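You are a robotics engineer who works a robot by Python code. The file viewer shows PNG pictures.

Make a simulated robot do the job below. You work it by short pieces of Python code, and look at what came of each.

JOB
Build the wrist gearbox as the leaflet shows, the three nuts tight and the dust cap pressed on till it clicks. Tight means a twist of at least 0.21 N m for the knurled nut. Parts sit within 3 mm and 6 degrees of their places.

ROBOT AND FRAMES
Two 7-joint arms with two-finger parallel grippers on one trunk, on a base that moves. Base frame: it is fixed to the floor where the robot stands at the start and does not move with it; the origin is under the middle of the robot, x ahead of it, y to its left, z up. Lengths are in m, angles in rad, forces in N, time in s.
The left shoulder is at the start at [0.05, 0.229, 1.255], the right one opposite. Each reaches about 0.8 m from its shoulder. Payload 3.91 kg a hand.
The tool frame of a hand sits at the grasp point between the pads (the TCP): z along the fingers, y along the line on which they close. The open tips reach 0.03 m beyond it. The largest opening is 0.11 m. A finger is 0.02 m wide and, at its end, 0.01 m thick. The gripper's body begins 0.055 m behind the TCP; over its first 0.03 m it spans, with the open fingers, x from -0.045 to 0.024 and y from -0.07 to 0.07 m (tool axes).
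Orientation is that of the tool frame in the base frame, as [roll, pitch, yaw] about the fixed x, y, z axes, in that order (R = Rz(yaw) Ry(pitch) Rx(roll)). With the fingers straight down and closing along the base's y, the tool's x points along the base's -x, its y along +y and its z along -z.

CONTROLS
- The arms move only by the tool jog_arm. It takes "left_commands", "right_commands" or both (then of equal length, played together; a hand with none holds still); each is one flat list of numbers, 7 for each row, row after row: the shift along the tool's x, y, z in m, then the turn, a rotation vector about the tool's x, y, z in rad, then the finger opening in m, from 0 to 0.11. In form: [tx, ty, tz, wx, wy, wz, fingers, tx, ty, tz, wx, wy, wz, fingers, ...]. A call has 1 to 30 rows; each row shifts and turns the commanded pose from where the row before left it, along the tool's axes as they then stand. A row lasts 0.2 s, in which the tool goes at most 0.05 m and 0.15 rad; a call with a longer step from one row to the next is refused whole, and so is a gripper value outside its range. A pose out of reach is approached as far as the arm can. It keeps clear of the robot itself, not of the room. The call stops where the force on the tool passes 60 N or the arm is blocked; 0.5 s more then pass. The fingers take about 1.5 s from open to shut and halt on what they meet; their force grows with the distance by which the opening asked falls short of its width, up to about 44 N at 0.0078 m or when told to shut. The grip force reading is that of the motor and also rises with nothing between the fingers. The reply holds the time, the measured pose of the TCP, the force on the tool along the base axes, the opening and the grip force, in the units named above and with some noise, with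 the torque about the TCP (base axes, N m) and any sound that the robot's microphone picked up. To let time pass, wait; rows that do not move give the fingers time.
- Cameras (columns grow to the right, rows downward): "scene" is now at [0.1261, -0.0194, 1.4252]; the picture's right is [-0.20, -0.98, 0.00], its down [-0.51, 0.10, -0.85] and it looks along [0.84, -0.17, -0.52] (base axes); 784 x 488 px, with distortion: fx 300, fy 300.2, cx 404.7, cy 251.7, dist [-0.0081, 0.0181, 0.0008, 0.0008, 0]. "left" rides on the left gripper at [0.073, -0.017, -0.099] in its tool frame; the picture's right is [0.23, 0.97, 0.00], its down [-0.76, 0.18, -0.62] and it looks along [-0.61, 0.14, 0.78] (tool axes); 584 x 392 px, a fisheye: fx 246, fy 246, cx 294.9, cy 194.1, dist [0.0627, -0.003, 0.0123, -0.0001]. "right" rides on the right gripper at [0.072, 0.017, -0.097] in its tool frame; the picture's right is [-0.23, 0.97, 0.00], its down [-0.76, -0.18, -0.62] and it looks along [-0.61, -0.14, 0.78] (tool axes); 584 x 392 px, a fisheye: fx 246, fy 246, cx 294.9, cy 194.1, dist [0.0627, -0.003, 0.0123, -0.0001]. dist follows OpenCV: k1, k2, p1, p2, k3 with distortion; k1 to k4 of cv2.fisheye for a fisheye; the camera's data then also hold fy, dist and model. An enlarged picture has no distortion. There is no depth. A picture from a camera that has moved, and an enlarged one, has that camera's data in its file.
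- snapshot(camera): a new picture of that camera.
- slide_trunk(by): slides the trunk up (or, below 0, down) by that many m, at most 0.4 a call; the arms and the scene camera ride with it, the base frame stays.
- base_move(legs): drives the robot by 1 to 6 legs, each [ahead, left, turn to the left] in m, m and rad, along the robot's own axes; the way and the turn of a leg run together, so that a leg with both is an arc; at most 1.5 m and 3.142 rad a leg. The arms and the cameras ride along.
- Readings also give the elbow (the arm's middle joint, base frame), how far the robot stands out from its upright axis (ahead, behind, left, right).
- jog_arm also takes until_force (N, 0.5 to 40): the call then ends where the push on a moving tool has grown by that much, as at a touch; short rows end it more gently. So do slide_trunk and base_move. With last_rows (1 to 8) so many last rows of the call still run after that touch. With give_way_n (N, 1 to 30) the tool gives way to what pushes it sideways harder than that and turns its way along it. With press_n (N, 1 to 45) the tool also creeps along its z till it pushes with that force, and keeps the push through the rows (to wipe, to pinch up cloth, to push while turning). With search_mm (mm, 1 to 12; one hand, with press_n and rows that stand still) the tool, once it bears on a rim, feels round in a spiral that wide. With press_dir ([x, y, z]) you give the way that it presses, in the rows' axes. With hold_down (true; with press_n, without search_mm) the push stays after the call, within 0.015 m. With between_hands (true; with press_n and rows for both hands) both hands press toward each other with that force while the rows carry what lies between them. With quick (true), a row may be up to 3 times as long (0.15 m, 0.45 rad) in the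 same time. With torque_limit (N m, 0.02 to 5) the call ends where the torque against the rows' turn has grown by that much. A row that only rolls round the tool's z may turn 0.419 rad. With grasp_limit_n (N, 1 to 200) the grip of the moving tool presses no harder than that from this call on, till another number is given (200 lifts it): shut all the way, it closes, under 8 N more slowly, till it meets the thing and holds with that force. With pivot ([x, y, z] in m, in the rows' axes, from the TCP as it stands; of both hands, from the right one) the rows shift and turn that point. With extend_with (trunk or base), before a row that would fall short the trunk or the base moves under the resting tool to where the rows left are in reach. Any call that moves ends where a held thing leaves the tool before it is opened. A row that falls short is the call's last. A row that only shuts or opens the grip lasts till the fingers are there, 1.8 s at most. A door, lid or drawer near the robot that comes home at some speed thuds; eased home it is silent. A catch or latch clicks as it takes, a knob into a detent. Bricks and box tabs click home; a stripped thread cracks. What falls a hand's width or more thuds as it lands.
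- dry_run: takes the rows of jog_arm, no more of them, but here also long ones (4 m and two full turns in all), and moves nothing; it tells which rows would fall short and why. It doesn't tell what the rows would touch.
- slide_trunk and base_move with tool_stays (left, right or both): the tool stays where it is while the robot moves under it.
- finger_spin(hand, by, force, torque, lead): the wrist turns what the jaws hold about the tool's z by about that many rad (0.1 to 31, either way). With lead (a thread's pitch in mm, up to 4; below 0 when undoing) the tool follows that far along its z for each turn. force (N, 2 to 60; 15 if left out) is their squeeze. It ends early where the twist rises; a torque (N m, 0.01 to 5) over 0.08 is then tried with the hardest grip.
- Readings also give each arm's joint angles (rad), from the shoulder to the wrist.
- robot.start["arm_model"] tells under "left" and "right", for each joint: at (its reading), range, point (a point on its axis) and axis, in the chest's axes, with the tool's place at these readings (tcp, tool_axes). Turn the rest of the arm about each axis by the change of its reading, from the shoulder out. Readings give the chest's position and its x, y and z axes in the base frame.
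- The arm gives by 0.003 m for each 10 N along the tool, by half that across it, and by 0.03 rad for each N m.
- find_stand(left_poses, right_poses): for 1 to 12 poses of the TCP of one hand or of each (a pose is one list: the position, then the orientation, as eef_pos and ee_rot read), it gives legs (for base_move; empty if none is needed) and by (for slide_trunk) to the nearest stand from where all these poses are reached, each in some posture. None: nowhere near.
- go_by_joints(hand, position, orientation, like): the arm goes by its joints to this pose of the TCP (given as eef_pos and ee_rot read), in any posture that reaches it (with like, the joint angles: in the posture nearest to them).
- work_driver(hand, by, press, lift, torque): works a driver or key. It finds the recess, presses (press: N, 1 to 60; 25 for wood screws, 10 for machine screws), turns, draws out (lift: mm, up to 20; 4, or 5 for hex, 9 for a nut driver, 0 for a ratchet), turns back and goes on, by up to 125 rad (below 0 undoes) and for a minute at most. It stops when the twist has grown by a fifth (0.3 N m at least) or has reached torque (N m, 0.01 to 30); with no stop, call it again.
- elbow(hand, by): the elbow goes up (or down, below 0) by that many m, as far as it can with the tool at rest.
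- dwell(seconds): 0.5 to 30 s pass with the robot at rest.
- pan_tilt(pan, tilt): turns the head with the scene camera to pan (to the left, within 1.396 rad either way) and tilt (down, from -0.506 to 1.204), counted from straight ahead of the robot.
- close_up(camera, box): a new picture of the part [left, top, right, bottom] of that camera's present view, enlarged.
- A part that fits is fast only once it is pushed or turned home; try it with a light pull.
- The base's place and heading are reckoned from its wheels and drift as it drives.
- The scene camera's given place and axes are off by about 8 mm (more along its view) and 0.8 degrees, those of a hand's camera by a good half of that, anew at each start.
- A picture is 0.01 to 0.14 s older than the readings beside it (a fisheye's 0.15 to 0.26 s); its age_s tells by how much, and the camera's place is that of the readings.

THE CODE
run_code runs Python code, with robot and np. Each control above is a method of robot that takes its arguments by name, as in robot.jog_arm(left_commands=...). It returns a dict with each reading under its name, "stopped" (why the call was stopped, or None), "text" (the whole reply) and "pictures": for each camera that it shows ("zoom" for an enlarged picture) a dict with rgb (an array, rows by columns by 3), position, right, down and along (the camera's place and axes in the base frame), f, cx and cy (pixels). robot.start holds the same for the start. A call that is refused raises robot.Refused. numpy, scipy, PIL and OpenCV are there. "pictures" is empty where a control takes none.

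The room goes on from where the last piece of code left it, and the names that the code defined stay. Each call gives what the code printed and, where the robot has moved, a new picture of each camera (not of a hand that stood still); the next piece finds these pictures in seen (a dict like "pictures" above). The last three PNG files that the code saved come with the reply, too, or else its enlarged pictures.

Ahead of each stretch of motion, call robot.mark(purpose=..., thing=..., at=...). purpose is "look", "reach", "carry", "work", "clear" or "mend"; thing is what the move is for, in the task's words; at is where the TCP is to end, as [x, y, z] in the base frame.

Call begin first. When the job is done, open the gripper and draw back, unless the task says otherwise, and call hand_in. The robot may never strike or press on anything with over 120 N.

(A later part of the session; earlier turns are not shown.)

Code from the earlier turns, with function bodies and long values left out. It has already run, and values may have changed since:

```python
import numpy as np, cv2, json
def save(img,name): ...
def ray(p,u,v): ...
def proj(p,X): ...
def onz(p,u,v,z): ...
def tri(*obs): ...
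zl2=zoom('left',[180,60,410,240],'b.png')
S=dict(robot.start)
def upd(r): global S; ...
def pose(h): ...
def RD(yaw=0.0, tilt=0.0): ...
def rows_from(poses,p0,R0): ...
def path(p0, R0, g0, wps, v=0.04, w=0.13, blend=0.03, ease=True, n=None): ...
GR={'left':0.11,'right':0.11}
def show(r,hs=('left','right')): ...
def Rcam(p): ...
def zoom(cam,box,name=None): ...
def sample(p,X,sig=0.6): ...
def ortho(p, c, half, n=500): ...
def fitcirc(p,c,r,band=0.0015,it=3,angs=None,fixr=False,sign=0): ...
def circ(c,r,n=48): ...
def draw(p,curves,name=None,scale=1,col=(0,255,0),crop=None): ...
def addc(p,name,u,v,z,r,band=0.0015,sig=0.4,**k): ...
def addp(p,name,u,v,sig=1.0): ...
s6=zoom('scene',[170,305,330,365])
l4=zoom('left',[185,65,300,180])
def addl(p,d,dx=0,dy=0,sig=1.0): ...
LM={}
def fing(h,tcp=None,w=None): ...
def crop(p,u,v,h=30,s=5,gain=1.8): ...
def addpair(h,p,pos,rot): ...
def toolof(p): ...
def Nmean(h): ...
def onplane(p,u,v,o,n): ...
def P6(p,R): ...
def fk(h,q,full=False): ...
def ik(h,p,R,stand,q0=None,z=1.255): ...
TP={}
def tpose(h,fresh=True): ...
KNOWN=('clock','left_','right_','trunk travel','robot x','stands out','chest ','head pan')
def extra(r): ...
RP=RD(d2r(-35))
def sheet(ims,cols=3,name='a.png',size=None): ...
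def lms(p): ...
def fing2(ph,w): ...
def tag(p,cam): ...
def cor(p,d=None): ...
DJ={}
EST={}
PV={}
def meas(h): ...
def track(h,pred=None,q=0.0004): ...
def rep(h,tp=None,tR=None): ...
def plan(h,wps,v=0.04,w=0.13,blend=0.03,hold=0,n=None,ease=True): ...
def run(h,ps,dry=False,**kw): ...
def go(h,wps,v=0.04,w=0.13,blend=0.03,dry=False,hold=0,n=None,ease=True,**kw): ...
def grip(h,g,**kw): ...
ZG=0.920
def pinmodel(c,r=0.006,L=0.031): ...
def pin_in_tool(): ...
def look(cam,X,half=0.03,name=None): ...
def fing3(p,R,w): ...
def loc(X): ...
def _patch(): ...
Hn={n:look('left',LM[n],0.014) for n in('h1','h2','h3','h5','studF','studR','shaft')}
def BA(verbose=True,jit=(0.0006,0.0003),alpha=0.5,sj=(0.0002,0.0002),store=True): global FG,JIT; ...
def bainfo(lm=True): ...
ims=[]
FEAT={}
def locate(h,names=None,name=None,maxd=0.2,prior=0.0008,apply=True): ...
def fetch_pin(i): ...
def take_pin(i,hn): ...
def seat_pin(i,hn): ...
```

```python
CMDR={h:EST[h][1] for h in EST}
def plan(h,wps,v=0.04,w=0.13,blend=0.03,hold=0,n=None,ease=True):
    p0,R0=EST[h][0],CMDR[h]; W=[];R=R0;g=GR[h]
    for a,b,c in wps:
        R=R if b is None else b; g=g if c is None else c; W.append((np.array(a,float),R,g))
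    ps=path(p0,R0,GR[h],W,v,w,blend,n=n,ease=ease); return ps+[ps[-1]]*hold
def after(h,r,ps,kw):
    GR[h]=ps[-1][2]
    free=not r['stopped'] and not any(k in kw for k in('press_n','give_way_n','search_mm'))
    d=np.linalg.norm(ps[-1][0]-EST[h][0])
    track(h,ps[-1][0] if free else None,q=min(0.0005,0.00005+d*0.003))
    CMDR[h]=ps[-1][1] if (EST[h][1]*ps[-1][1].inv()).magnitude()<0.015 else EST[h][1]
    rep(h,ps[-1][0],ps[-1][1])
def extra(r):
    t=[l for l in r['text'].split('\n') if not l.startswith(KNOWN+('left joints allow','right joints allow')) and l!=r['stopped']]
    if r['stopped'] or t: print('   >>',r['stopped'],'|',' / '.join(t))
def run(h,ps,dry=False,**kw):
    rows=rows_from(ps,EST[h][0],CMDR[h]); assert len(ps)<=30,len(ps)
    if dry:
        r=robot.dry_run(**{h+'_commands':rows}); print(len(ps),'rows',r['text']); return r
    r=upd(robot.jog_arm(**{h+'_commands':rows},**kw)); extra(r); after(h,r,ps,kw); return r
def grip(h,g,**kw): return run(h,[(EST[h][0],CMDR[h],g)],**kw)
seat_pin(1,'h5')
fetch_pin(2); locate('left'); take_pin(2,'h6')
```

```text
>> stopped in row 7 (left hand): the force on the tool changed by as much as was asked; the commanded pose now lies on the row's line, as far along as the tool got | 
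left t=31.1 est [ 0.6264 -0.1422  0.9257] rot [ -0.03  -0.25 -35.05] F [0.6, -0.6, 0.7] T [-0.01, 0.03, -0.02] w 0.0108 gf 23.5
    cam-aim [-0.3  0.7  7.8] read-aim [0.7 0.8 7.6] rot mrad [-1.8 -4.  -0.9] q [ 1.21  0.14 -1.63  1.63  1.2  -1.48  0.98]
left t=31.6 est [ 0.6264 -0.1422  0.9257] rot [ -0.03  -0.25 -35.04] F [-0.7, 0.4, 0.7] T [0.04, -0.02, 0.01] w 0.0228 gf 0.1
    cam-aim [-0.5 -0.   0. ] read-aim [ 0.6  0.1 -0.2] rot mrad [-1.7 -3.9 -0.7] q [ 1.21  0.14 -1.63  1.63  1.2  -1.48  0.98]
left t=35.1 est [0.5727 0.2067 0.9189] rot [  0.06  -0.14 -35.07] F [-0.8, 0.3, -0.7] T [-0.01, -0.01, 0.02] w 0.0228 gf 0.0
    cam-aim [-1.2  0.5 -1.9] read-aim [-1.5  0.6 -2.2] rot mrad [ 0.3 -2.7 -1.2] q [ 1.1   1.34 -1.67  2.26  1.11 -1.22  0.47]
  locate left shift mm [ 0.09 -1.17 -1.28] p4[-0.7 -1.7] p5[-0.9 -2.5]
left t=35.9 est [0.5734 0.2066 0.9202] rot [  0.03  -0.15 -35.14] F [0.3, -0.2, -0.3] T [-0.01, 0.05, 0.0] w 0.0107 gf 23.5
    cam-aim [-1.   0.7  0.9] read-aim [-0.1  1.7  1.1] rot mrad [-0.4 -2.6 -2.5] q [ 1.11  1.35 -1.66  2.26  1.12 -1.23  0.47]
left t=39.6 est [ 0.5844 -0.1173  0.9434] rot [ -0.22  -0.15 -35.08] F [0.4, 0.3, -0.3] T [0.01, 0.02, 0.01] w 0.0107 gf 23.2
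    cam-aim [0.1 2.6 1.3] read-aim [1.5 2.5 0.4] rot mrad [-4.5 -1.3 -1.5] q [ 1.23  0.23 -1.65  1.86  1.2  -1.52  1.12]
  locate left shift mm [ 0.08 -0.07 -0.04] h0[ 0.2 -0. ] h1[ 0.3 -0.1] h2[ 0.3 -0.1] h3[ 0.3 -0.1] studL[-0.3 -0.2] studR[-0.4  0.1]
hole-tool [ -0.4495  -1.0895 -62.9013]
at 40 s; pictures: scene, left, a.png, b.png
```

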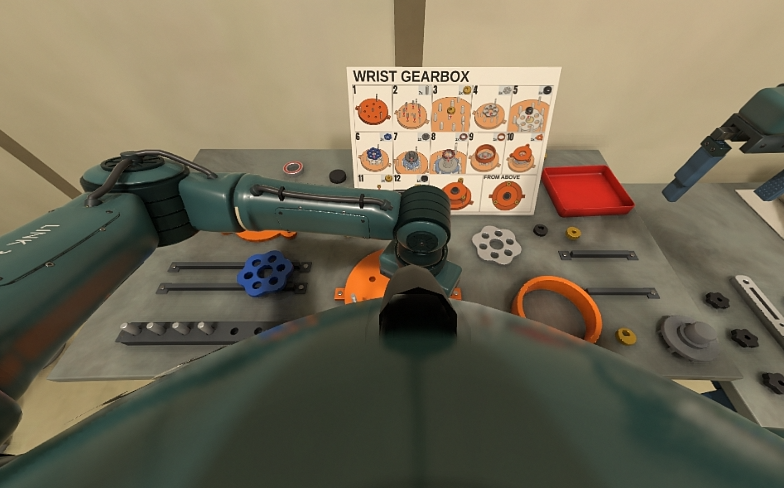

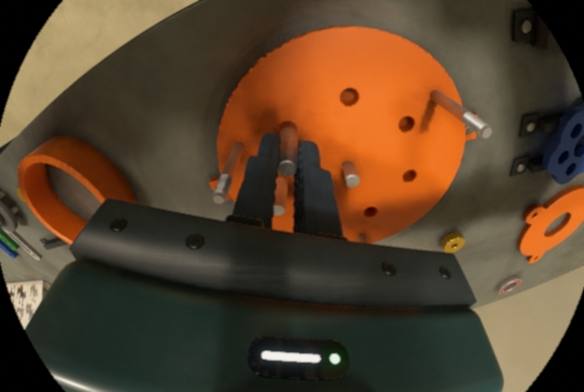

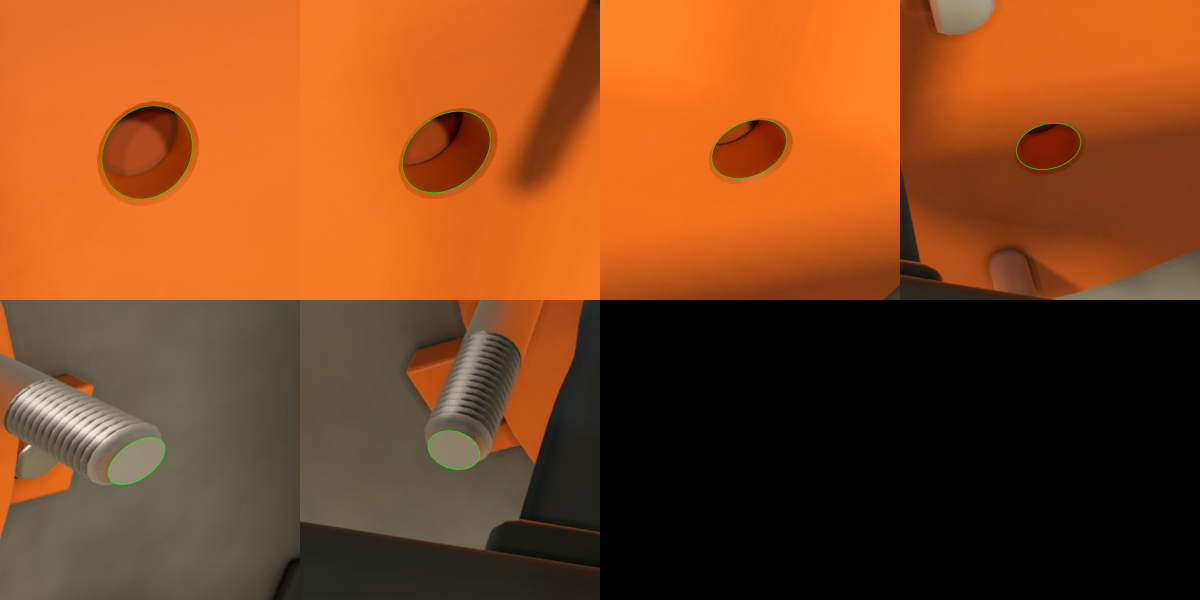

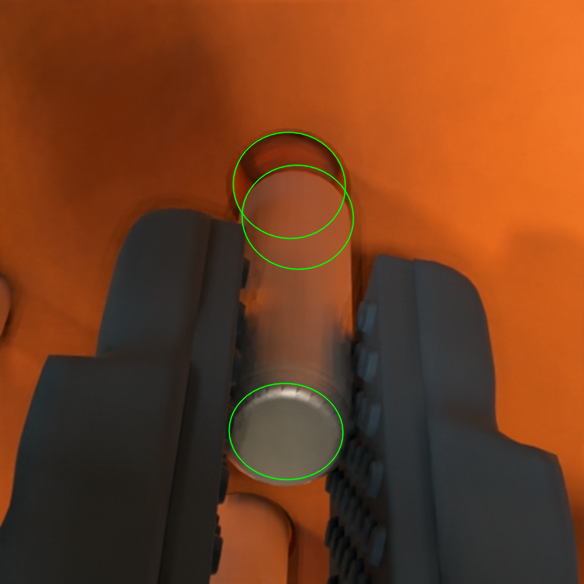

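```python
def locate(h,names=None,name=None,maxd=0.2,prior=0.0007,apply=True):
    p,R=EST[h]; obs=[];ims=[];info=[]
    base=cor(TP[h])
    for n in (names or FEAT):
        X=LM[n]; r,band,sg=FEAT[n]
        d=X-base['position']
        if np.linalg.norm(d)>maxd*1.3 or d@base['along']<0.45*np.linalg.norm(d): continue
        uv=proj(base,X)[0]
        if not(14<uv[0]<570 and 14<uv[1]<260): continue
        z=look(h,X,max(0.012,r*2)); q=cor(z)
        best=None
        for off in [(0,0),(.001,0),(-.001,0),(0,.001),(0,-.001),(.0013,.0013),(-.0013,.0013),(.0013,-.0013),(-.0013,-.0013)]:
            c,rr,e,E=fitcirc(q,X+[*off,0],r,band=band,it=4,sign=sg)
            sc=e+abs(rr-r)*0.3
            if best is None or sc<best[0]: best=(sc,c,rr,e)
        sc,c,rr,e=best; good=e<(0.00013 if n[0] in 'pq' else 0.00007) and abs(rr/r-1)<0.05 and np.linalg.norm(c-X)<0.0035
        ims.append(draw(q,[circ(c,rr)],col=(0,255,0) if good else (255,0,0)))
        if good: obs.append((X,*ray(q,*proj(q,c)[0]))); info.append(n+str(np.round((X-c)[:2]*1000,1)))
    A=np.eye(3)/prior**2; b=np.zeros(3)
    for X,o,d in obs: M=(np.eye(3)-np.outer(d,d))/(0.0016*np.linalg.norm(X-o))**2; A+=M; b+=M@(X-o)
    t=np.linalg.solve(A,b); print('  locate',h,'shift mm',np.round(t*1000,2),' '.join(info))
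    if name and ims: sheet(ims,4,name,size=300)
    if apply and obs:
        k=TP[h]['key']; EST[h]=(p+t,R); PV[h]=0.00025**2
        if k in JIT: JIT[k]=JIT[k]+np.r_[t,0,0,0]
        else: DJ[k]=DJ[k]+t
    return t,len(obs)
seat_pin(2,'h6')
fetch_pin(3); locate('left'); take_pin(3,'h3'); seat_pin(3,'h3')
fetch_pin(4); locate('left'); take_pin(4,'h2')
```

```text
>> stopped in row 4 (left hand): the force on the tool changed by as much as was asked; the commanded pose now lies on the row's line, as far along as the tool got | 
left t=40.9 est [ 0.5835 -0.1186  0.9368] rot [ -0.17  -0.11 -35.25] F [0.1, 0.7, -0.5] T [0.0, 0.0, 0.03] w 0.0107 gf 22.7
    cam-aim [-0.6  0.3 19.1] read-aim [-0.7 -0.6 18.5] rot mrad [-3.3 -0.9 -4.4] q [ 1.21  0.22 -1.66  1.85  1.19 -1.51  1.12]
Traceback (most recent call last):
  File "code47", line 29, in <module>
    seat_pin(2,'h6')
    ~~~~~~~~^^^^^^^^
  File "code45", line 16, in seat_pin
    assert EST['left'][0][2]<0.927,'not seated'
           ^^^^^^^^^^^^^^^^^^^^^^^
AssertionError: not seated
at 41 s; pictures: scene, left
```

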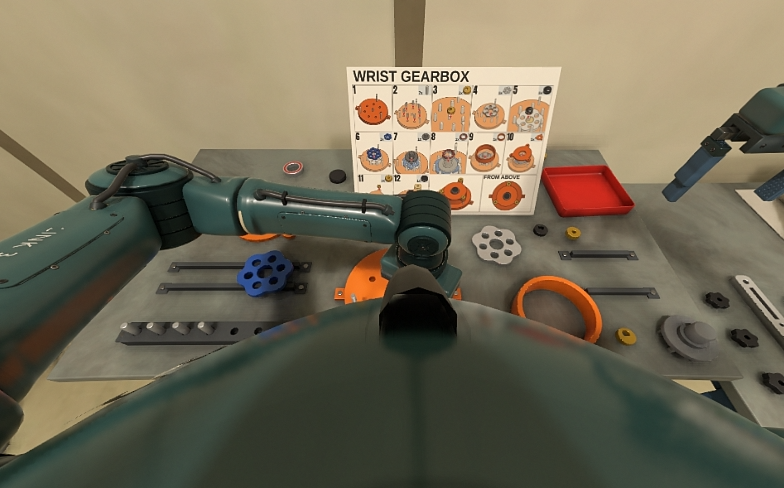

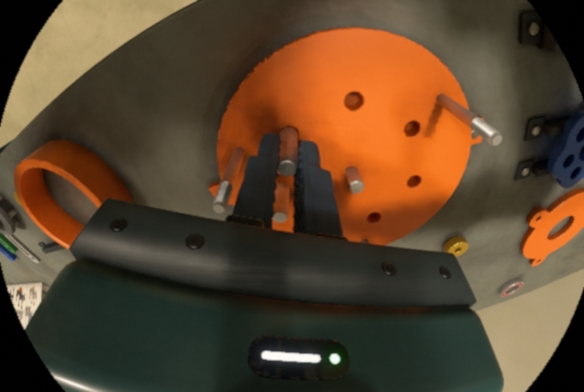

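```python
locate('left')
p,R=EST['left']; hx=LM['h6']; v=look('left',p+[0,0,-0.035],0.024); top=p+R.apply([0,0,0.0123])
v2=look('left',hx,0.010); v3=look('right',hx+[0,0,0.008],0.014)
print('hole-tool',(hx-p)*1000)
cv=[circ(top,0.0049),circ(p+R.apply([0,0,0.0548]),0.006),circ(hx,0.00627)]
sheet([draw(cor(v),cv),v2['rgb'],draw(cor(v2),cv),draw(cor(v3),cv)],2)
```

```text
locate left shift mm [-0.19 -0.09 -0.46] h0[-0.1 -0.2] h1[-0.2 -0.3] h2[-0.3 -0.2] h3[-0.3 -0.1] studL[-1.  -0.6] studR[-0.7  0.3]
hole-tool [  0.8117   0.2491 -55.8581]
at 41 s; pictures: a.png
```

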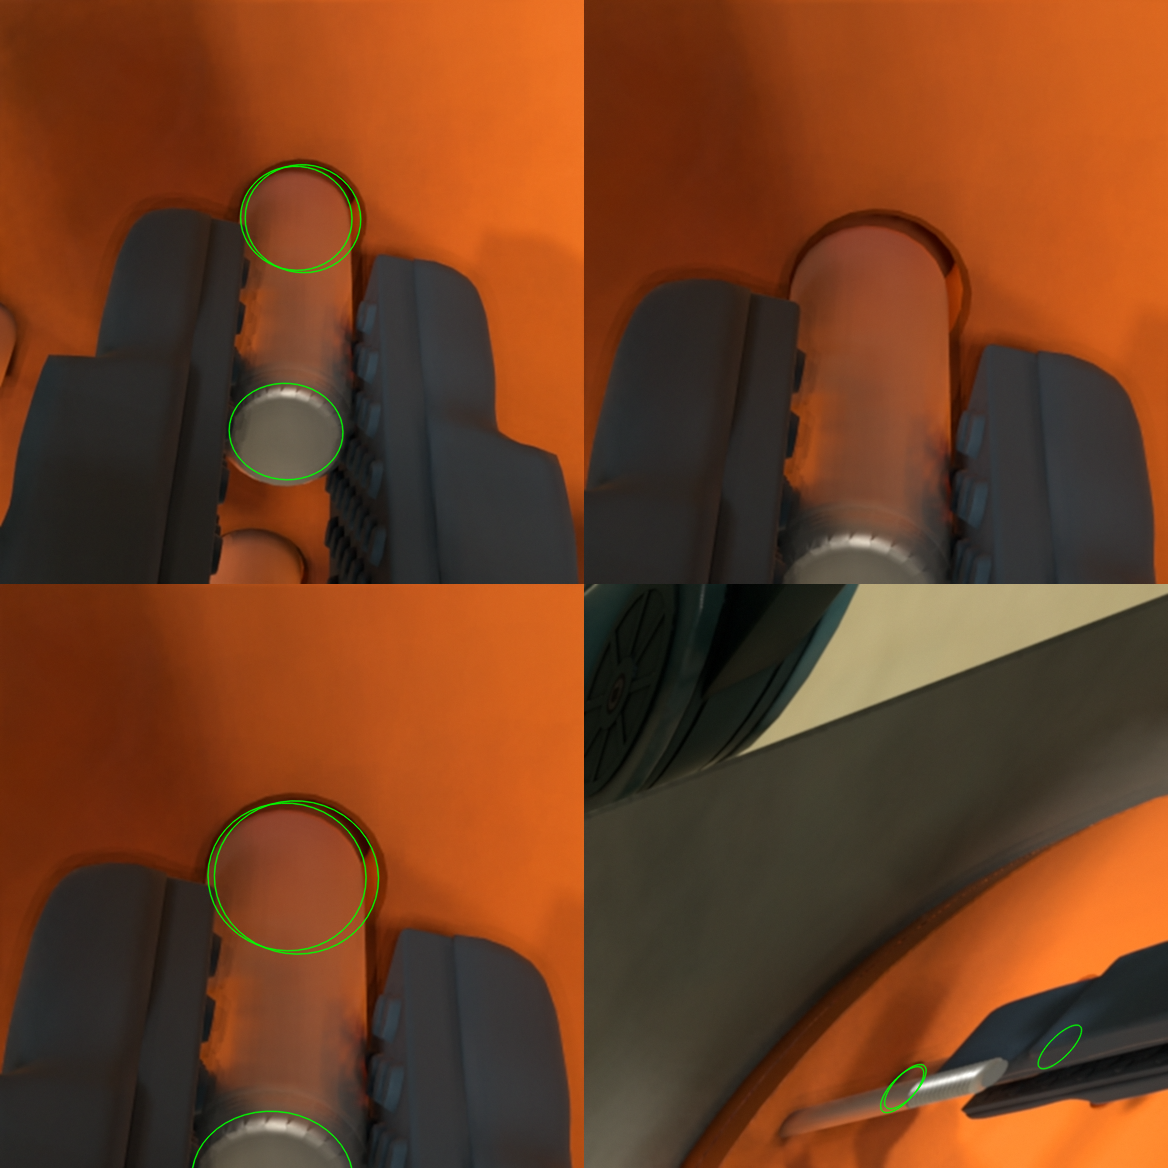

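```python
p,R=EST['left']; xy=p+R.apply([0.0002,0.00055,0])
robot.mark(purpose='work',thing='pin 3 into its hole',at=[xy[0],xy[1],0.925])
run('left',[(np.array([xy[0],xy[1],z]),RP,GR['left']) for z in (0.936,0.933,0.929,0.926,0.923,0.921,0.919,0.917)],until_force=12)
```

```text
>> stopped in row 8 (left hand): the force on the tool changed by as much as was asked; the commanded pose now lies on the row's line, as far along as the tool got | 
left t=43.0 est [ 0.5826 -0.1181  0.9253] rot [ -0.2   -0.2  -35.07] F [-0.1, 0.1, 0.9] T [0.05, -0.04, -0.03] w 0.0107 gf 24.0
    cam-aim [-1.7 -0.2  7.7] read-aim [-0.   0.3  9. ] rot mrad [-4.4 -2.3 -1.2] q [ 1.19  0.22 -1.67  1.84  1.16 -1.5   1.11]
at 43 s; pictures: scene, left
```

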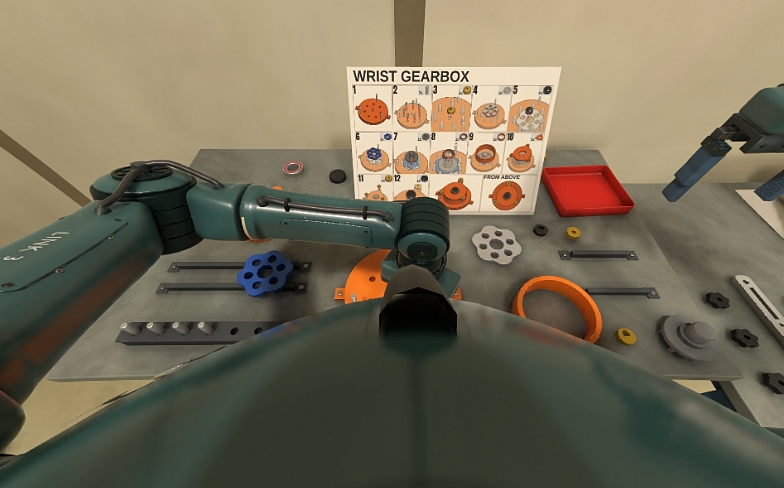

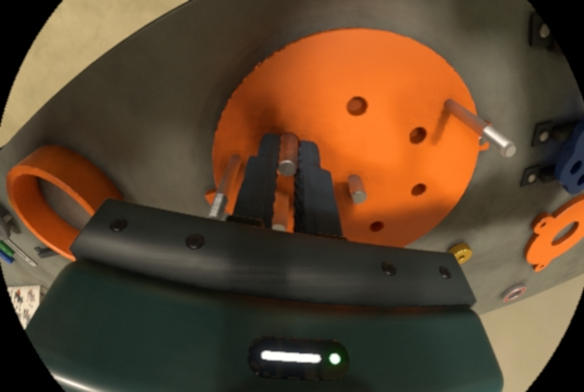

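```python
def pin_off():
    p,R=EST['left']; v=look('left',p+[0,0,-0.035],0.024); q=cor(v)
    c,rr,e,E=fitcirc(q,p+R.apply([0,0,0.0123]),0.0049,band=0.0009,it=4); a=R.inv().apply(c-p)
    bot=p+R.apply([a[0],a[1],0.0548]); yaw=np.arctan2(*(q['position']-bot)[1::-1])
    c2,_,e2,E=fitcirc(q,bot,0.006,band=0.0006,it=3,angs=yaw+np.linspace(-1.25,1.25,40),fixr=True); b=R.inv().apply(c2-p)
    print('  pin top',np.round(a*1000,2),round(rr*1000,2),round(e*1000,3),'bottom',np.round(b*1000,2),round(e2*1000,3))
    off=(a+b)/2 if np.linalg.norm(a[:2]-b[:2])<0.0008 else a
    save(draw(q,[circ(c,rr),circ(c2,0.006)]),'b.png')
    return R.apply([off[0],off[1]*0.5,0])
def seat_pin(i,hn):
    hx=LM[hn]-pin_off(); robot.mark(purpose='work',thing='pin %d into its hole'%(i+1),at=[hx[0],hx[1],0.925])
    ps=[(np.array([hx[0],hx[1],z]),RP,GR['left']) for z in (0.941,0.938,0.934,0.930,0.926,0.923,0.921,0.919,0.917)]
    run('left',ps,until_force=12)
    assert EST['left'][0][2]<0.927,'not seated'
fetch_pin(3); locate('left'); take_pin(3,'h3'); seat_pin(3,'h3')
```

```text
left t=43.5 est [ 0.5826 -0.1182  0.9253] rot [ -0.2   -0.19 -35.06] F [0.5, 0.9, 0.1] T [0.0, -0.03, -0.01] w 0.0228 gf 0.1
    cam-aim [-0.8 -0.3 -0.7] read-aim [0.8 0.2 0.6] rot mrad [-4.3 -2.1 -1.1] q [ 1.19  0.22 -1.67  1.84  1.16 -1.5   1.11]
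left t=47.0 est [0.5765 0.2486 0.9195] rot [ -0.17  -0.06 -35.22] F [-0.2, -0.2, -0.8] T [0.01, 0.0, 0.0] w 0.0228 gf 0.1
    cam-aim [-1.2  0.8 -0.5] read-aim [ 0.1  0.9 -1.3] rot mrad [-3.2 -0.1 -3.8] q [ 1.06  1.46 -1.62  2.21  1.18 -1.17  0.3 ]
  locate left shift mm [ 0.11  0.3  -0.46] p3[0.1 0.5] p4[-0.2  0.2] p5[-0.5  0. ] p6[-0.1 -0.1]
left t=47.7 est [0.5768 0.248  0.9202] rot [ -0.24  -0.22 -35.19] F [0.3, 0.2, 0.2] T [-0.03, -0.02, 0.0] w 0.0107 gf 23.2
    cam-aim [ 0.1 -0.7  1.6] read-aim [ 0.3 -0.6  0.6] rot mrad [-5.1 -2.3 -3.4] q [ 1.06  1.45 -1.61  2.21  1.18 -1.18  0.3 ]
left t=51.4 est [ 0.6864 -0.0791  0.9436] rot [ -0.28  -0.12 -35.25] F [-0.1, 0.4, -1.0] T [-0.04, 0.0, 0.01] w 0.0107 gf 23.5
    cam-aim [-0.1 -0.3  1.6] read-aim [ 2.1 -0.5  1.1] rot mrad [-5.2 -0.5 -4.4] q [ 1.28  0.32 -1.6   1.62  1.29 -1.46  0.78]
  locate left shift mm [ 0.52 -0.71  0.21] h2[ 0.5 -0.8] studR[ 0.5 -1. ] studF[ 0.8 -0.8]
hole-tool [ -0.9854   0.8951 -63.3478]
  pin top [ 0.98  0.18 12.3 ] 4.93 0.053 bottom [ 1.16 -0.05 54.8 ] 0.012
   >> stopped in row 9 (left hand): the force on the tool changed by as much as was asked; the commanded pose now lies on the row's line, as far along as the tool got | 
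left t=53.8 est [ 0.6872 -0.0788  0.9247] rot [ -0.15  -0.2  -35.23] F [0.1, 0.1, 0.7] T [-0.03, -0.01, 0.03] w 0.0107 gf 24.0
    cam-aim [-0.2  0.6  8. ] read-aim [1.  0.9 7.4] rot mrad [-3.4 -2.5 -4. ] q [ 1.25  0.32 -1.62  1.6   1.26 -1.43  0.77]
at 54 s; pictures: scene, left, a.png, b.png
```

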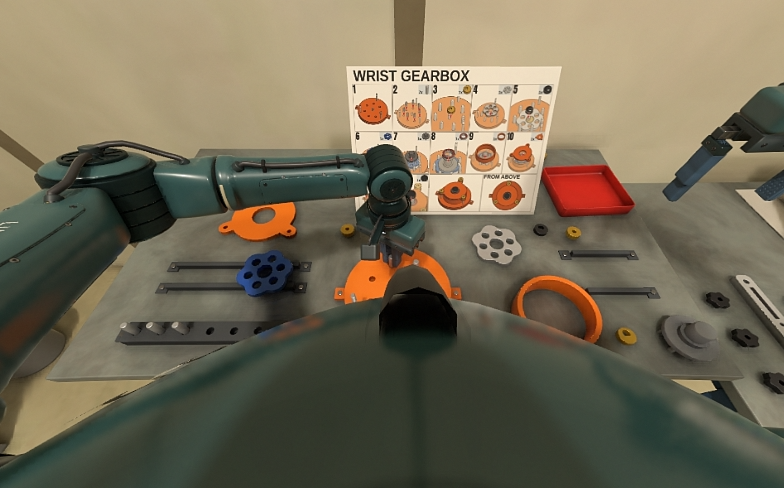

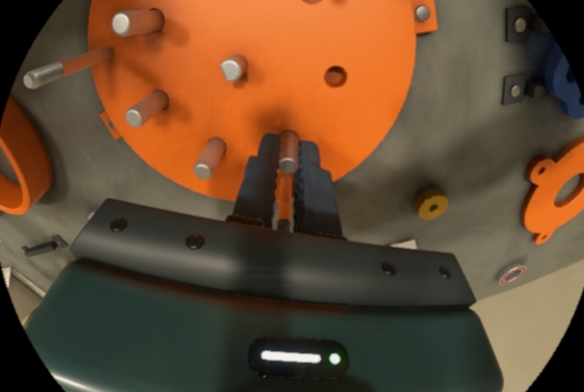

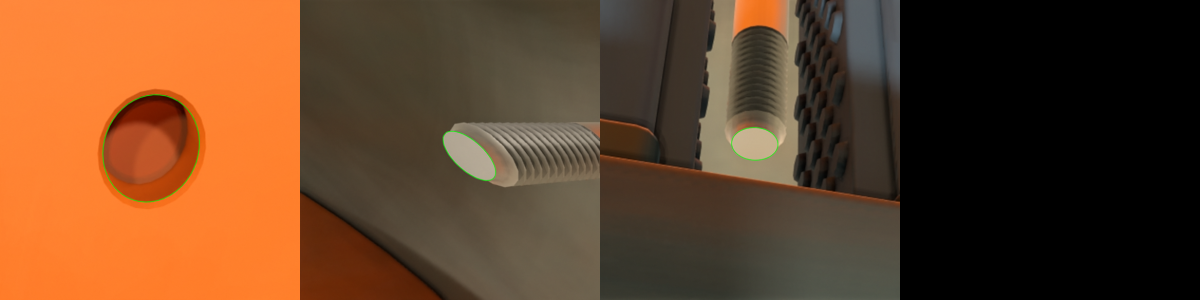

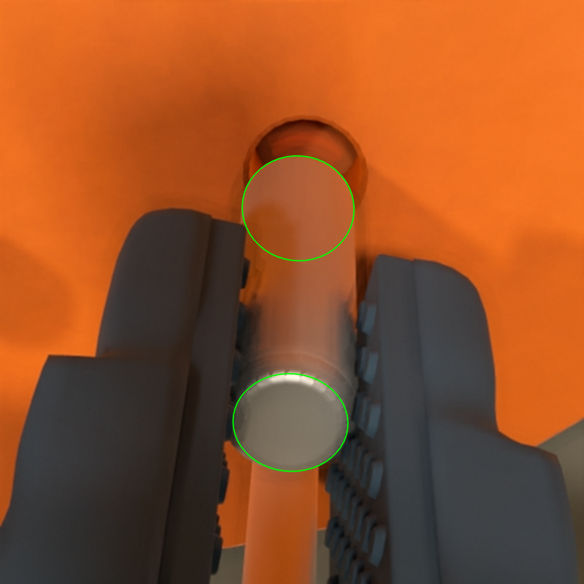

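```python
def hole_seen(hn):
    p,R=EST['left']; hx=LM[hn]; q=cor(look('left',hx,0.012)); yaw=np.arctan2(*(q['position']-hx)[1::-1])
    c,_,e,E=fitcirc(q,hx,0.00627,band=0.0005,it=3,angs=yaw+np.linspace(-1.35,1.35,40),fixr=True)
    print('  hole seen - model',np.round((c-hx)*1000,2),round(e*1000,3)); return c
fetch_pin(4); locate('left'); take_pin(4,'h2'); hole_seen('h2'); seat_pin(4,'h2')
fetch_pin(5); locate('left'); take_pin(5,'h0'); hole_seen('h0'); seat_pin(5,'h0')
```

```text
left t=54.4 est [ 0.6872 -0.0788  0.9246] rot [ -0.15  -0.19 -35.23] F [-0.4, -0.3, 0.2] T [0.03, -0.04, -0.01] w 0.0227 gf 0.1
    cam-aim [-0.7 -0.1  0.2] read-aim [ 0.5  0.1 -0.4] rot mrad [-3.5 -2.2 -4. ] q [ 1.25  0.32 -1.62  1.6   1.26 -1.43  0.78]
left t=58.1 est [0.579  0.2897 0.9195] rot [ -0.17  -0.14 -35.16] F [-0.4, 0.5, 0.5] T [0.01, -0.01, 0.01] w 0.0227 gf 0.0
    cam-aim [-1.5 -1.3 -1. ] read-aim [-1.1 -0.4 -0.9] rot mrad [-3.5 -1.5 -2.8] q [ 1.06  1.54 -1.62  2.15  1.23 -1.12  0.15]
  locate left shift mm [-1.11 -0.79 -1.62] p4[-2.2 -0.2] p5[-2.4 -1. ] p6[-2.  -1.7]
left t=58.8 est [0.5798 0.2901 0.9201] rot [ -0.18  -0.12 -35.21] F [0.8, 0.0, 0.2] T [-0.02, -0.01, 0.01] w 0.0105 gf 23.4
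    cam-aim [-0.2  0.3  1. ] read-aim [ 1.1 -0.4 -0.1] rot mrad [-3.6 -0.9 -3.6] q [ 1.07  1.55 -1.61  2.14  1.24 -1.12  0.14]
left t=62.3 est [ 0.6592 -0.0381  0.9434] rot [ -0.24  -0.09 -35.2 ] F [0.5, 0.3, -0.3] T [0.01, 0.0, -0.03] w 0.0105 gf 23.1
    cam-aim [0.5 1.3 0.5] read-aim [1.4 0.8 1. ] rot mrad [-4.3 -0.2 -3.6] q [ 1.26  0.48 -1.61  1.82  1.26 -1.47  0.83]
  locate left shift mm [ 0.38 -0.06  0.52] h0[ 0.4 -0.5] h1[ 0.6 -0.3] studL[0.3 0. ] studR[ 0.4 -0.8]
hole-tool [ -0.8153  -0.4355 -63.4201]
  hole seen - model [-0.2   0.15  0.  ] 0.017
  pin top [-0.19  0.17 12.3 ] 4.92 0.069 bottom [ 0.03 -0.01 54.8 ] 0.011
   >> stopped in row 9 (left hand): the force on the tool changed by as much as was asked; the commanded pose now lies on the row's line, as far along as the tool got | 
left t=64.7 est [ 0.6596 -0.0378  0.9245] rot [ -0.2   -0.17 -35.19] F [-0.9, 0.2, -0.2] T [-0.01, 0.02, 0.01] w 0.0105 gf 23.8
    cam-aim [0.8 0.7 7.7] read-aim [1.2 0.8 7.3] rot mrad [-4.1 -1.8 -3.3] q [ 1.23  0.47 -1.62  1.79  1.22 -1.44  0.83]
left t=65.2 est [ 0.6596 -0.0378  0.9245] rot [ -0.2   -0.16 -35.18] F [0.3, 0.1, -0.6] T [0.0, -0.02, 0.01] w 0.0227 gf 0.0
    cam-aim [-0.2  0.1  0.1] read-aim [ 0.2  0.1 -0.3] rot mrad [-4.1 -1.6 -3.2] q [ 1.23  0.47 -1.62  1.8   1.22 -1.44  0.83]
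left t=68.7 est [0.5817 0.3323 0.9194] rot [ -0.21  -0.13 -35.16] F [0.3, -0.5, 0.5] T [0.0, 0.02, -0.01] w 0.0227 gf 0.0
    cam-aim [-3.   0.9 -0.8] read-aim [-1.6  0.5 -1.3] rot mrad [-4.1 -1.  -2.8] q [ 1.07  1.62 -1.62  2.06  1.31 -1.08 -0.02]
  locate left shift mm [-0.56 -0.43 -0.28] p5[-1.  -0.3] p6[-0.5 -0.5]
left t=69.5 est [0.5831 0.332  0.9199] rot [ -0.24  -0.2  -35.21] F [0.0, -0.9, 0.5] T [0.0, 0.02, -0.01] w 0.0107 gf 23.3
    cam-aim [ 0.7  0.5 -0.1] read-aim [ 0.9  0.4 -1. ] rot mrad [-5.  -2.  -3.7] q [ 1.08  1.61 -1.61  2.06  1.32 -1.09 -0.02]
left t=73.4 est [ 0.5777 -0.0706  0.9436] rot [ -0.35  -0.13 -35.16] F [-1.0, -0.3, 0.2] T [0.01, -0.01, 0.0] w 0.0107 gf 23.2
    cam-aim [ 0.6 -0.6  1.8] read-aim [ 2.1 -0.4  0.7] rot mrad [-6.4 -0.2 -2.9] q [ 1.22  0.38 -1.64  2.01  1.19 -1.53  1.12]
  locate left shift mm [ 0.8  -0.01  0.48] h1[ 1.4 -0.1] studL[1.1 0.2]
hole-tool [ -1.4385   0.2408 -63.5805]
  hole seen - model [-0.16  0.12  0.  ] 0.018
  pin top [-0.49  0.2  12.3 ] 4.93 0.074 bottom [-0.15 -0.13 54.8 ] 0.012
   >> stopped in row 9 (left hand): the force on the tool changed by as much as was asked; the commanded pose now lies on the row's line, as far along as the tool got | 
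left t=75.7 est [ 0.5776 -0.0702  0.9245] rot [ -0.17  -0.23 -35.21] F [0.4, -0.2, 1.5] T [-0.01, -0.02, 0.02] w 0.0107 gf 22.9
    cam-aim [1.1 0.8 8.1] read-aim [ 0.4 -0.7  6.8] rot mrad [-4.  -2.8 -3.7] q [ 1.19  0.38 -1.68  1.98  1.14 -1.49  1.11]
at 76 s; pictures: scene, left, a.png, b.png
```

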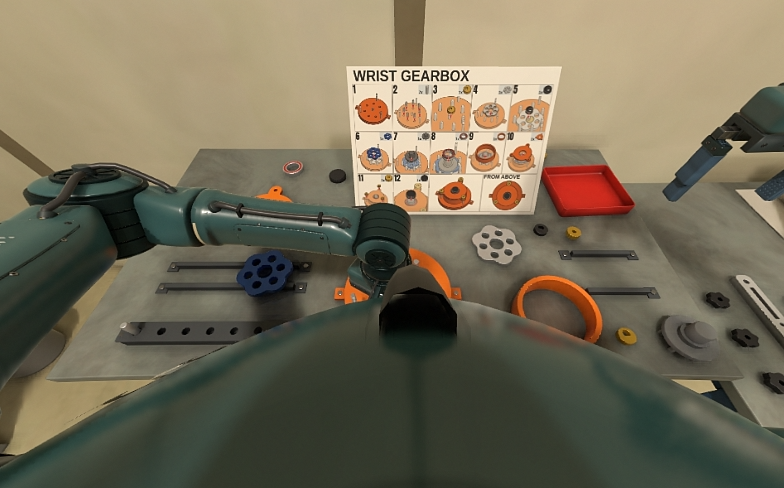

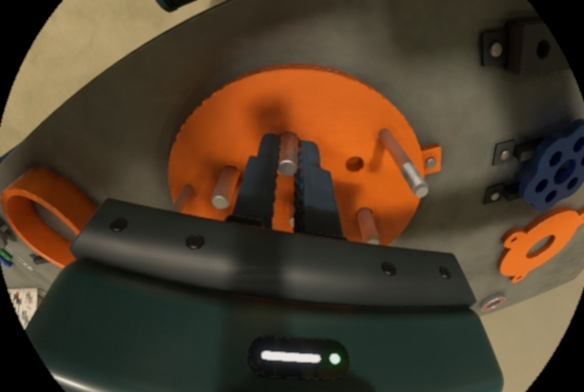

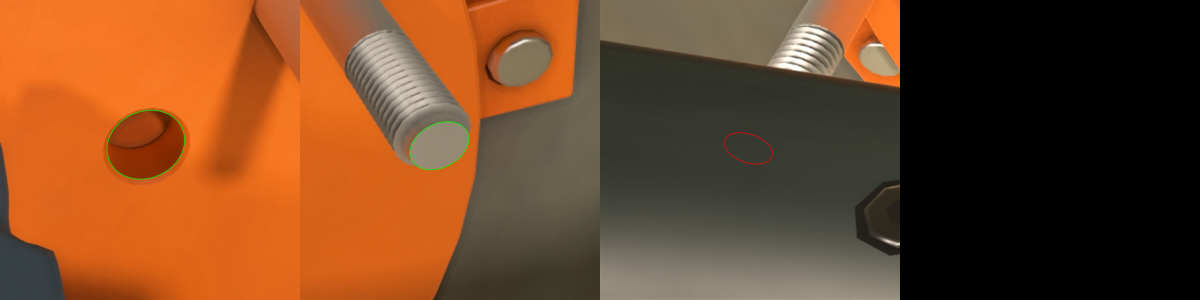

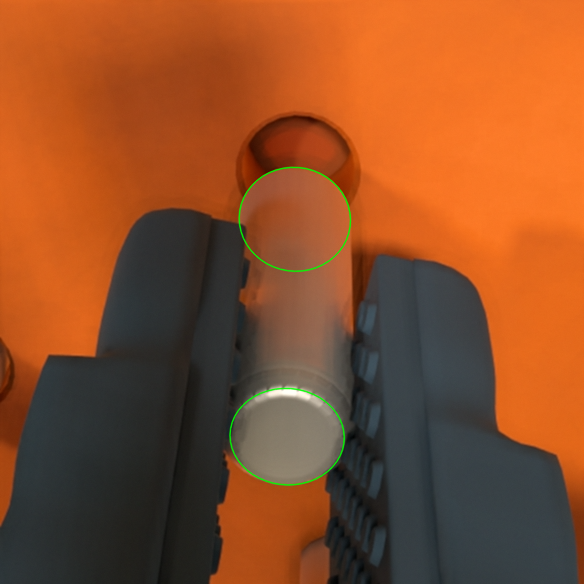

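```python
fetch_pin(6); locate('left'); take_pin(6,'h1'); c=hole_seen('h1'); print(pin_off())
```

```text
left t=76.3 est [ 0.5775 -0.0701  0.9244] rot [ -0.17  -0.21 -35.21] F [0.1, 0.6, -0.6] T [-0.01, 0.02, 0.03] w 0.0227 gf 0.1
    cam-aim [0.3 0.8 0.5] read-aim [-0.5 -0.7 -0.8] rot mrad [-4.  -2.6 -3.6] q [ 1.19  0.38 -1.68  1.99  1.14 -1.49  1.11]
left t=80.2 est [0.5861 0.3739 0.9196] rot [ -0.19  -0.21 -35.26] F [0.3, 0.7, 1.0] T [-0.03, 0.01, -0.03] w 0.0227 gf 0.0
    cam-aim [-1.  -0.3 -0.4] read-aim [-1.3  0.  -0.9] rot mrad [-4.2 -2.4 -4.5] q [ 1.1   1.66 -1.64  1.96  1.39 -1.06 -0.19]
  locate left shift mm [-0.61  0.32 -0.45] p6[-1.   0.5]
left t=80.9 est [0.5866 0.374  0.92  ] rot [ -0.14  -0.11 -35.19] F [-0.3, 0.0, -0.2] T [0.01, -0.03, -0.02] w 0.0106 gf 23.4
    cam-aim [-0.6  0.8  0.5] read-aim [-0.5 -0.1 -0.1] rot mrad [-2.9 -1.1 -3.4] q [ 1.1   1.66 -1.64  1.96  1.4  -1.06 -0.19]
left t=84.8 est [ 0.6109 -0.0348  0.9434] rot [ -0.22  -0.18 -35.15] F [0.0, 0.3, -0.3] T [-0.01, -0.04, -0.02] w 0.0106 gf 23.8
    cam-aim [0.8 0.2 1.3] read-aim [ 2.  -0.1  0.7] rot mrad [-4.5 -1.9 -2.6] q [ 1.23  0.5  -1.63  1.99  1.21 -1.49  0.98]
  locate left shift mm [ 0.43 -0.06  0.2 ] studL[ 0.6 -0.1]
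hole-tool [ -1.0652   0.0436 -63.1943]
  hole seen - model [-0.25  0.31  0.  ] 0.018
  pin top [-0.95  0.08 12.3 ] 4.94 0.065 bottom [-0.78  0.12 54.8 ] 0.012
[ 0.0007 -0.0005  0.    ]
at 85 s; pictures: scene, left, a.png, b.png
```

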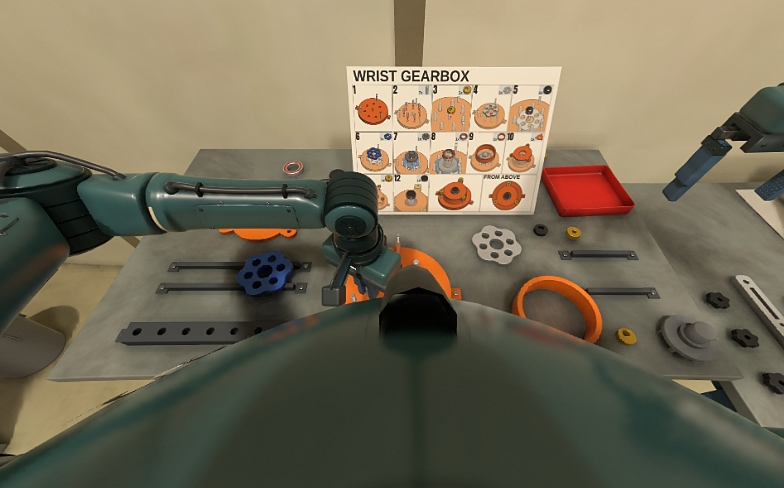

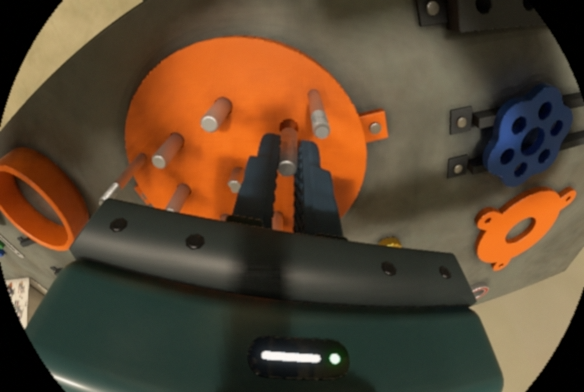

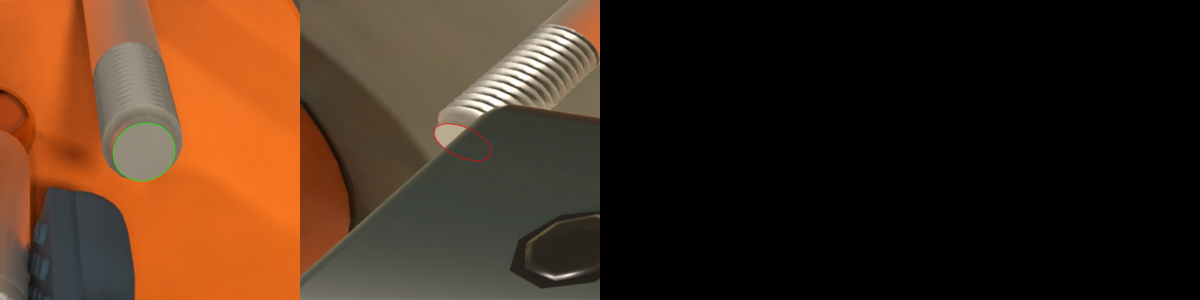

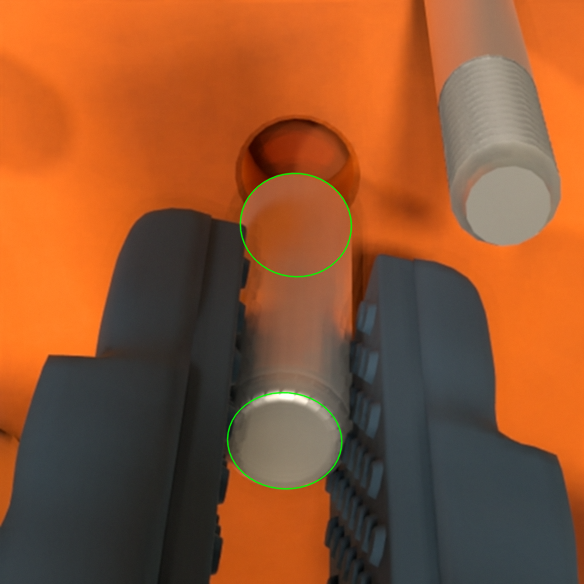

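```python
seat_pin(6,'h1')
def grid(im,c,half,step=0.005):
    im=im.copy(); n=im.shape[0]
    for k in np.arange(-np.floor(half/step),np.floor(half/step)+1):
        u=int(round((half-k*step)/(2*half)*(n-1)))
        cv2.line(im,(u,0),(u,8 if k else 20),(255,255,255),1); cv2.line(im,(0,u),(8 if k else 20,u),(255,255,255),1)
    return im
def o2w(c,half,n,u,v): return np.array([c[0]+half-v*2*half/(n-1),c[1]+half-u*2*half/(n-1),c[2]])
ZT=0.8605
C0=np.mean([LM['h%d'%i] for i in range(7)],0); print('C0',C0)
qs=cor(Hn['shaft']); 
gold=np.array([0.5145,-0.4915,ZT+0.009]); black=np.array([0.7615,-0.419,ZT+0.009])
Kg_s=look('scene',gold,0.022); Kg_r=look('right',gold,0.022); Kb_s=look('scene',black,0.022); Kb_r=look('right',black,0.022)
ims=[grid(ortho(qs,[C0[0],C0[1],0.9011],0.01),0,0.01,0.001)]
for k,c in((Kg_s,gold),(Kg_r,gold),(Kb_s,black),(Kb_r,black)): ims.append(grid(ortho(cor(k),c,0.02),c,0.02) if k else ims[0]*0)
ims[3]=np.clip(ims[3]*2.,0,255).astype(np.uint8); ims[4]=np.clip(ims[4]*2.,0,255).astype(np.uint8)
sheet(ims,3,'a.png')
```

```text
pin top [-0.96  0.07 12.3 ] 4.93 0.065 bottom [-0.78  0.12 54.8 ] 0.014
   >> stopped in row 9 (left hand): the force on the tool changed by as much as was asked; the commanded pose now lies on the row's line, as far along as the tool got | 
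left t=87.2 est [ 0.6092 -0.0345  0.9253] rot [ -0.11  -0.25 -35.17] F [0.4, 0.4, 0.4] T [-0.01, -0.03, 0.01] w 0.0106 gf 23.9
    cam-aim [-1.8 -0.1  8.1] read-aim [ 1.1 -0.2  8.4] rot mrad [-3.  -3.6 -3. ] q [ 1.2   0.5  -1.65  1.97  1.16 -1.46  0.97]
C0 [ 0.6305 -0.0871  0.8805]
at 87 s; pictures: scene, left, b.png, a.png
```

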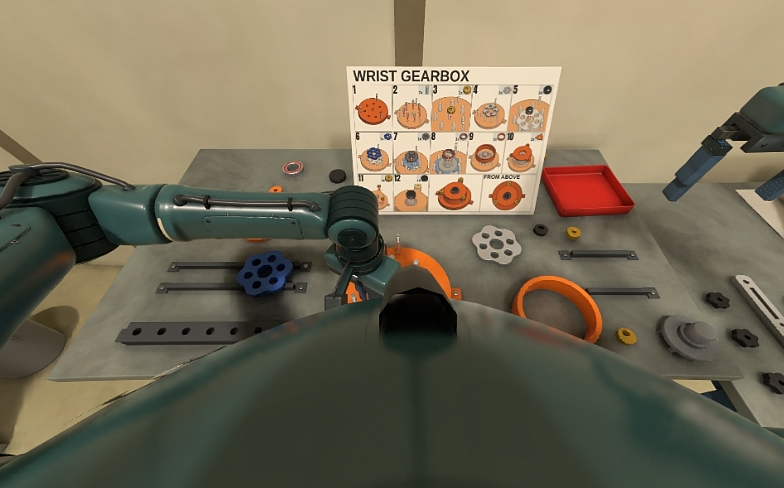

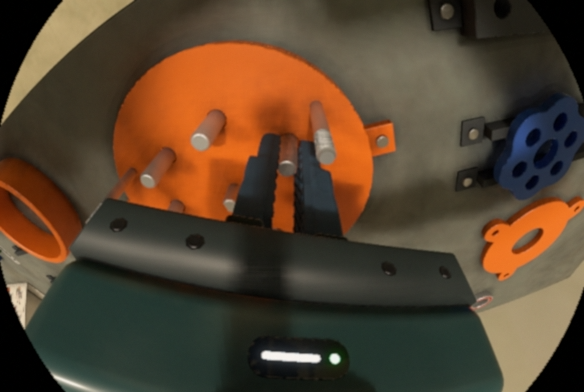

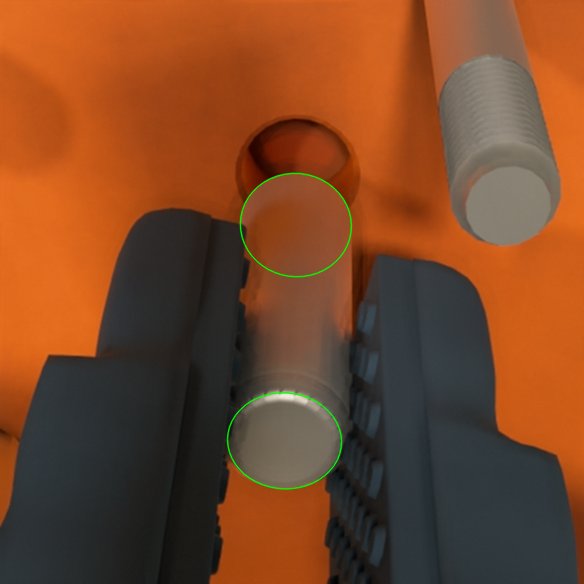

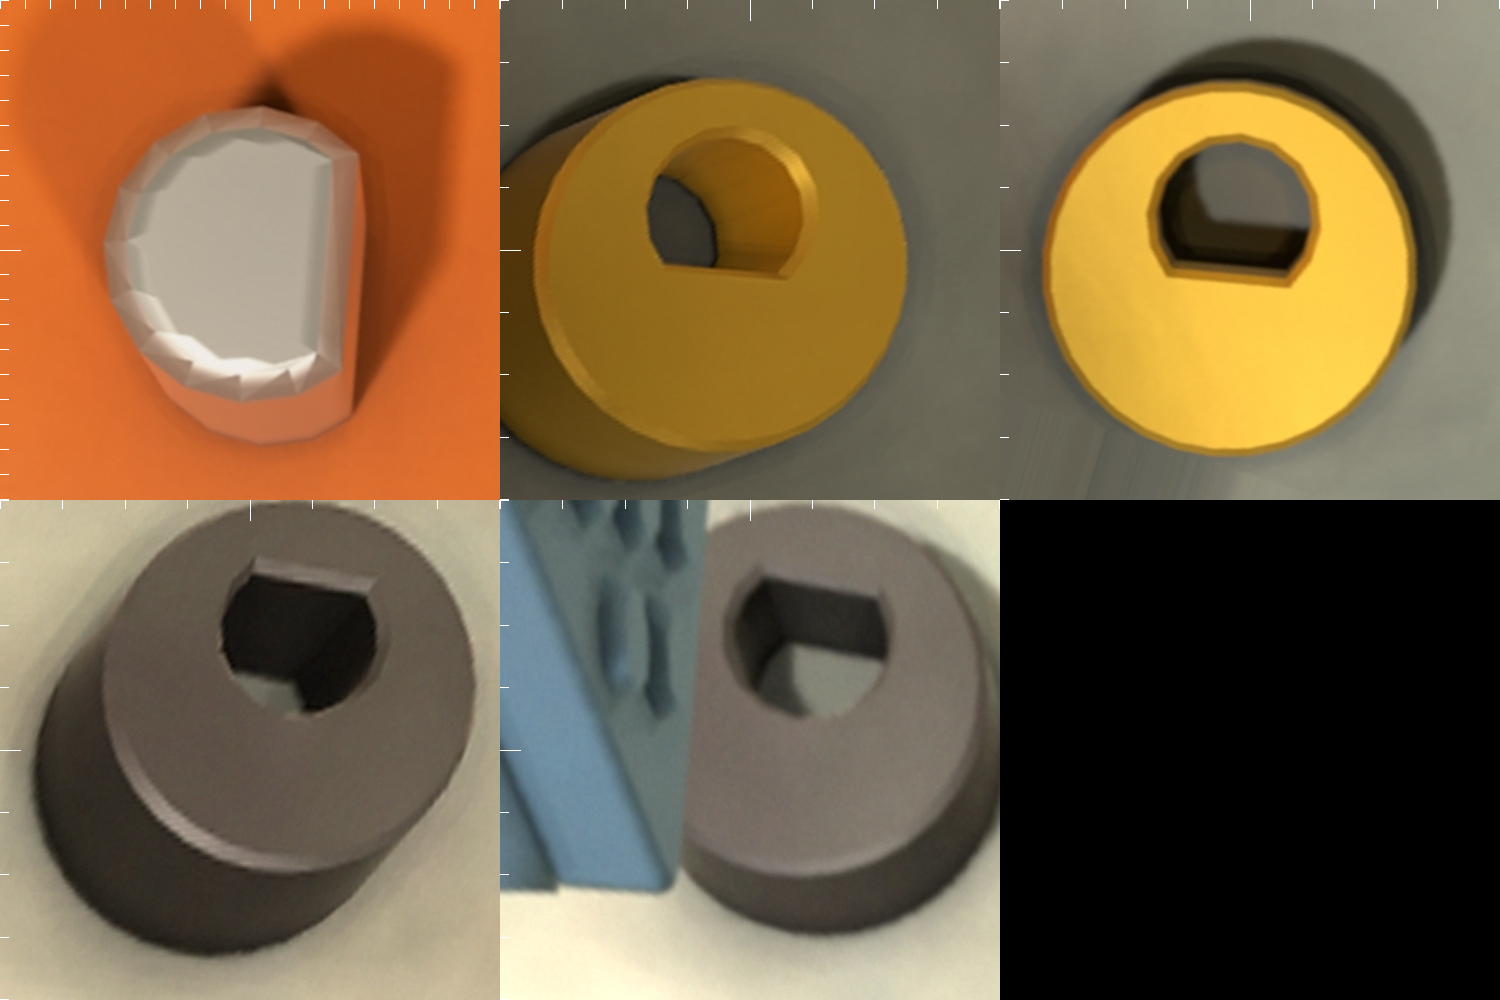

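```python
white=np.array([0.7338,-0.3102,ZT+0.009]); blue=np.array([0.696,0.175,ZT+0.02])
W_s=look('scene',white,0.06); W_r=look('right',white,0.06); B_l=look('left',blue,0.06)
ims=[grid(ortho(cor(k),c,0.065,650),c,0.065,0.01) for k,c in((W_s,white),(W_r,white),(B_l,blue),(s6,blue),(l4,blue),(zl2,blue))]
for i in range(2,6): ims[i]=np.clip(ims[i]*1.6,0,255).astype(np.uint8)
sheet(ims,3,'a.png')
```

```text
at 87 s; pictures: a.png
```

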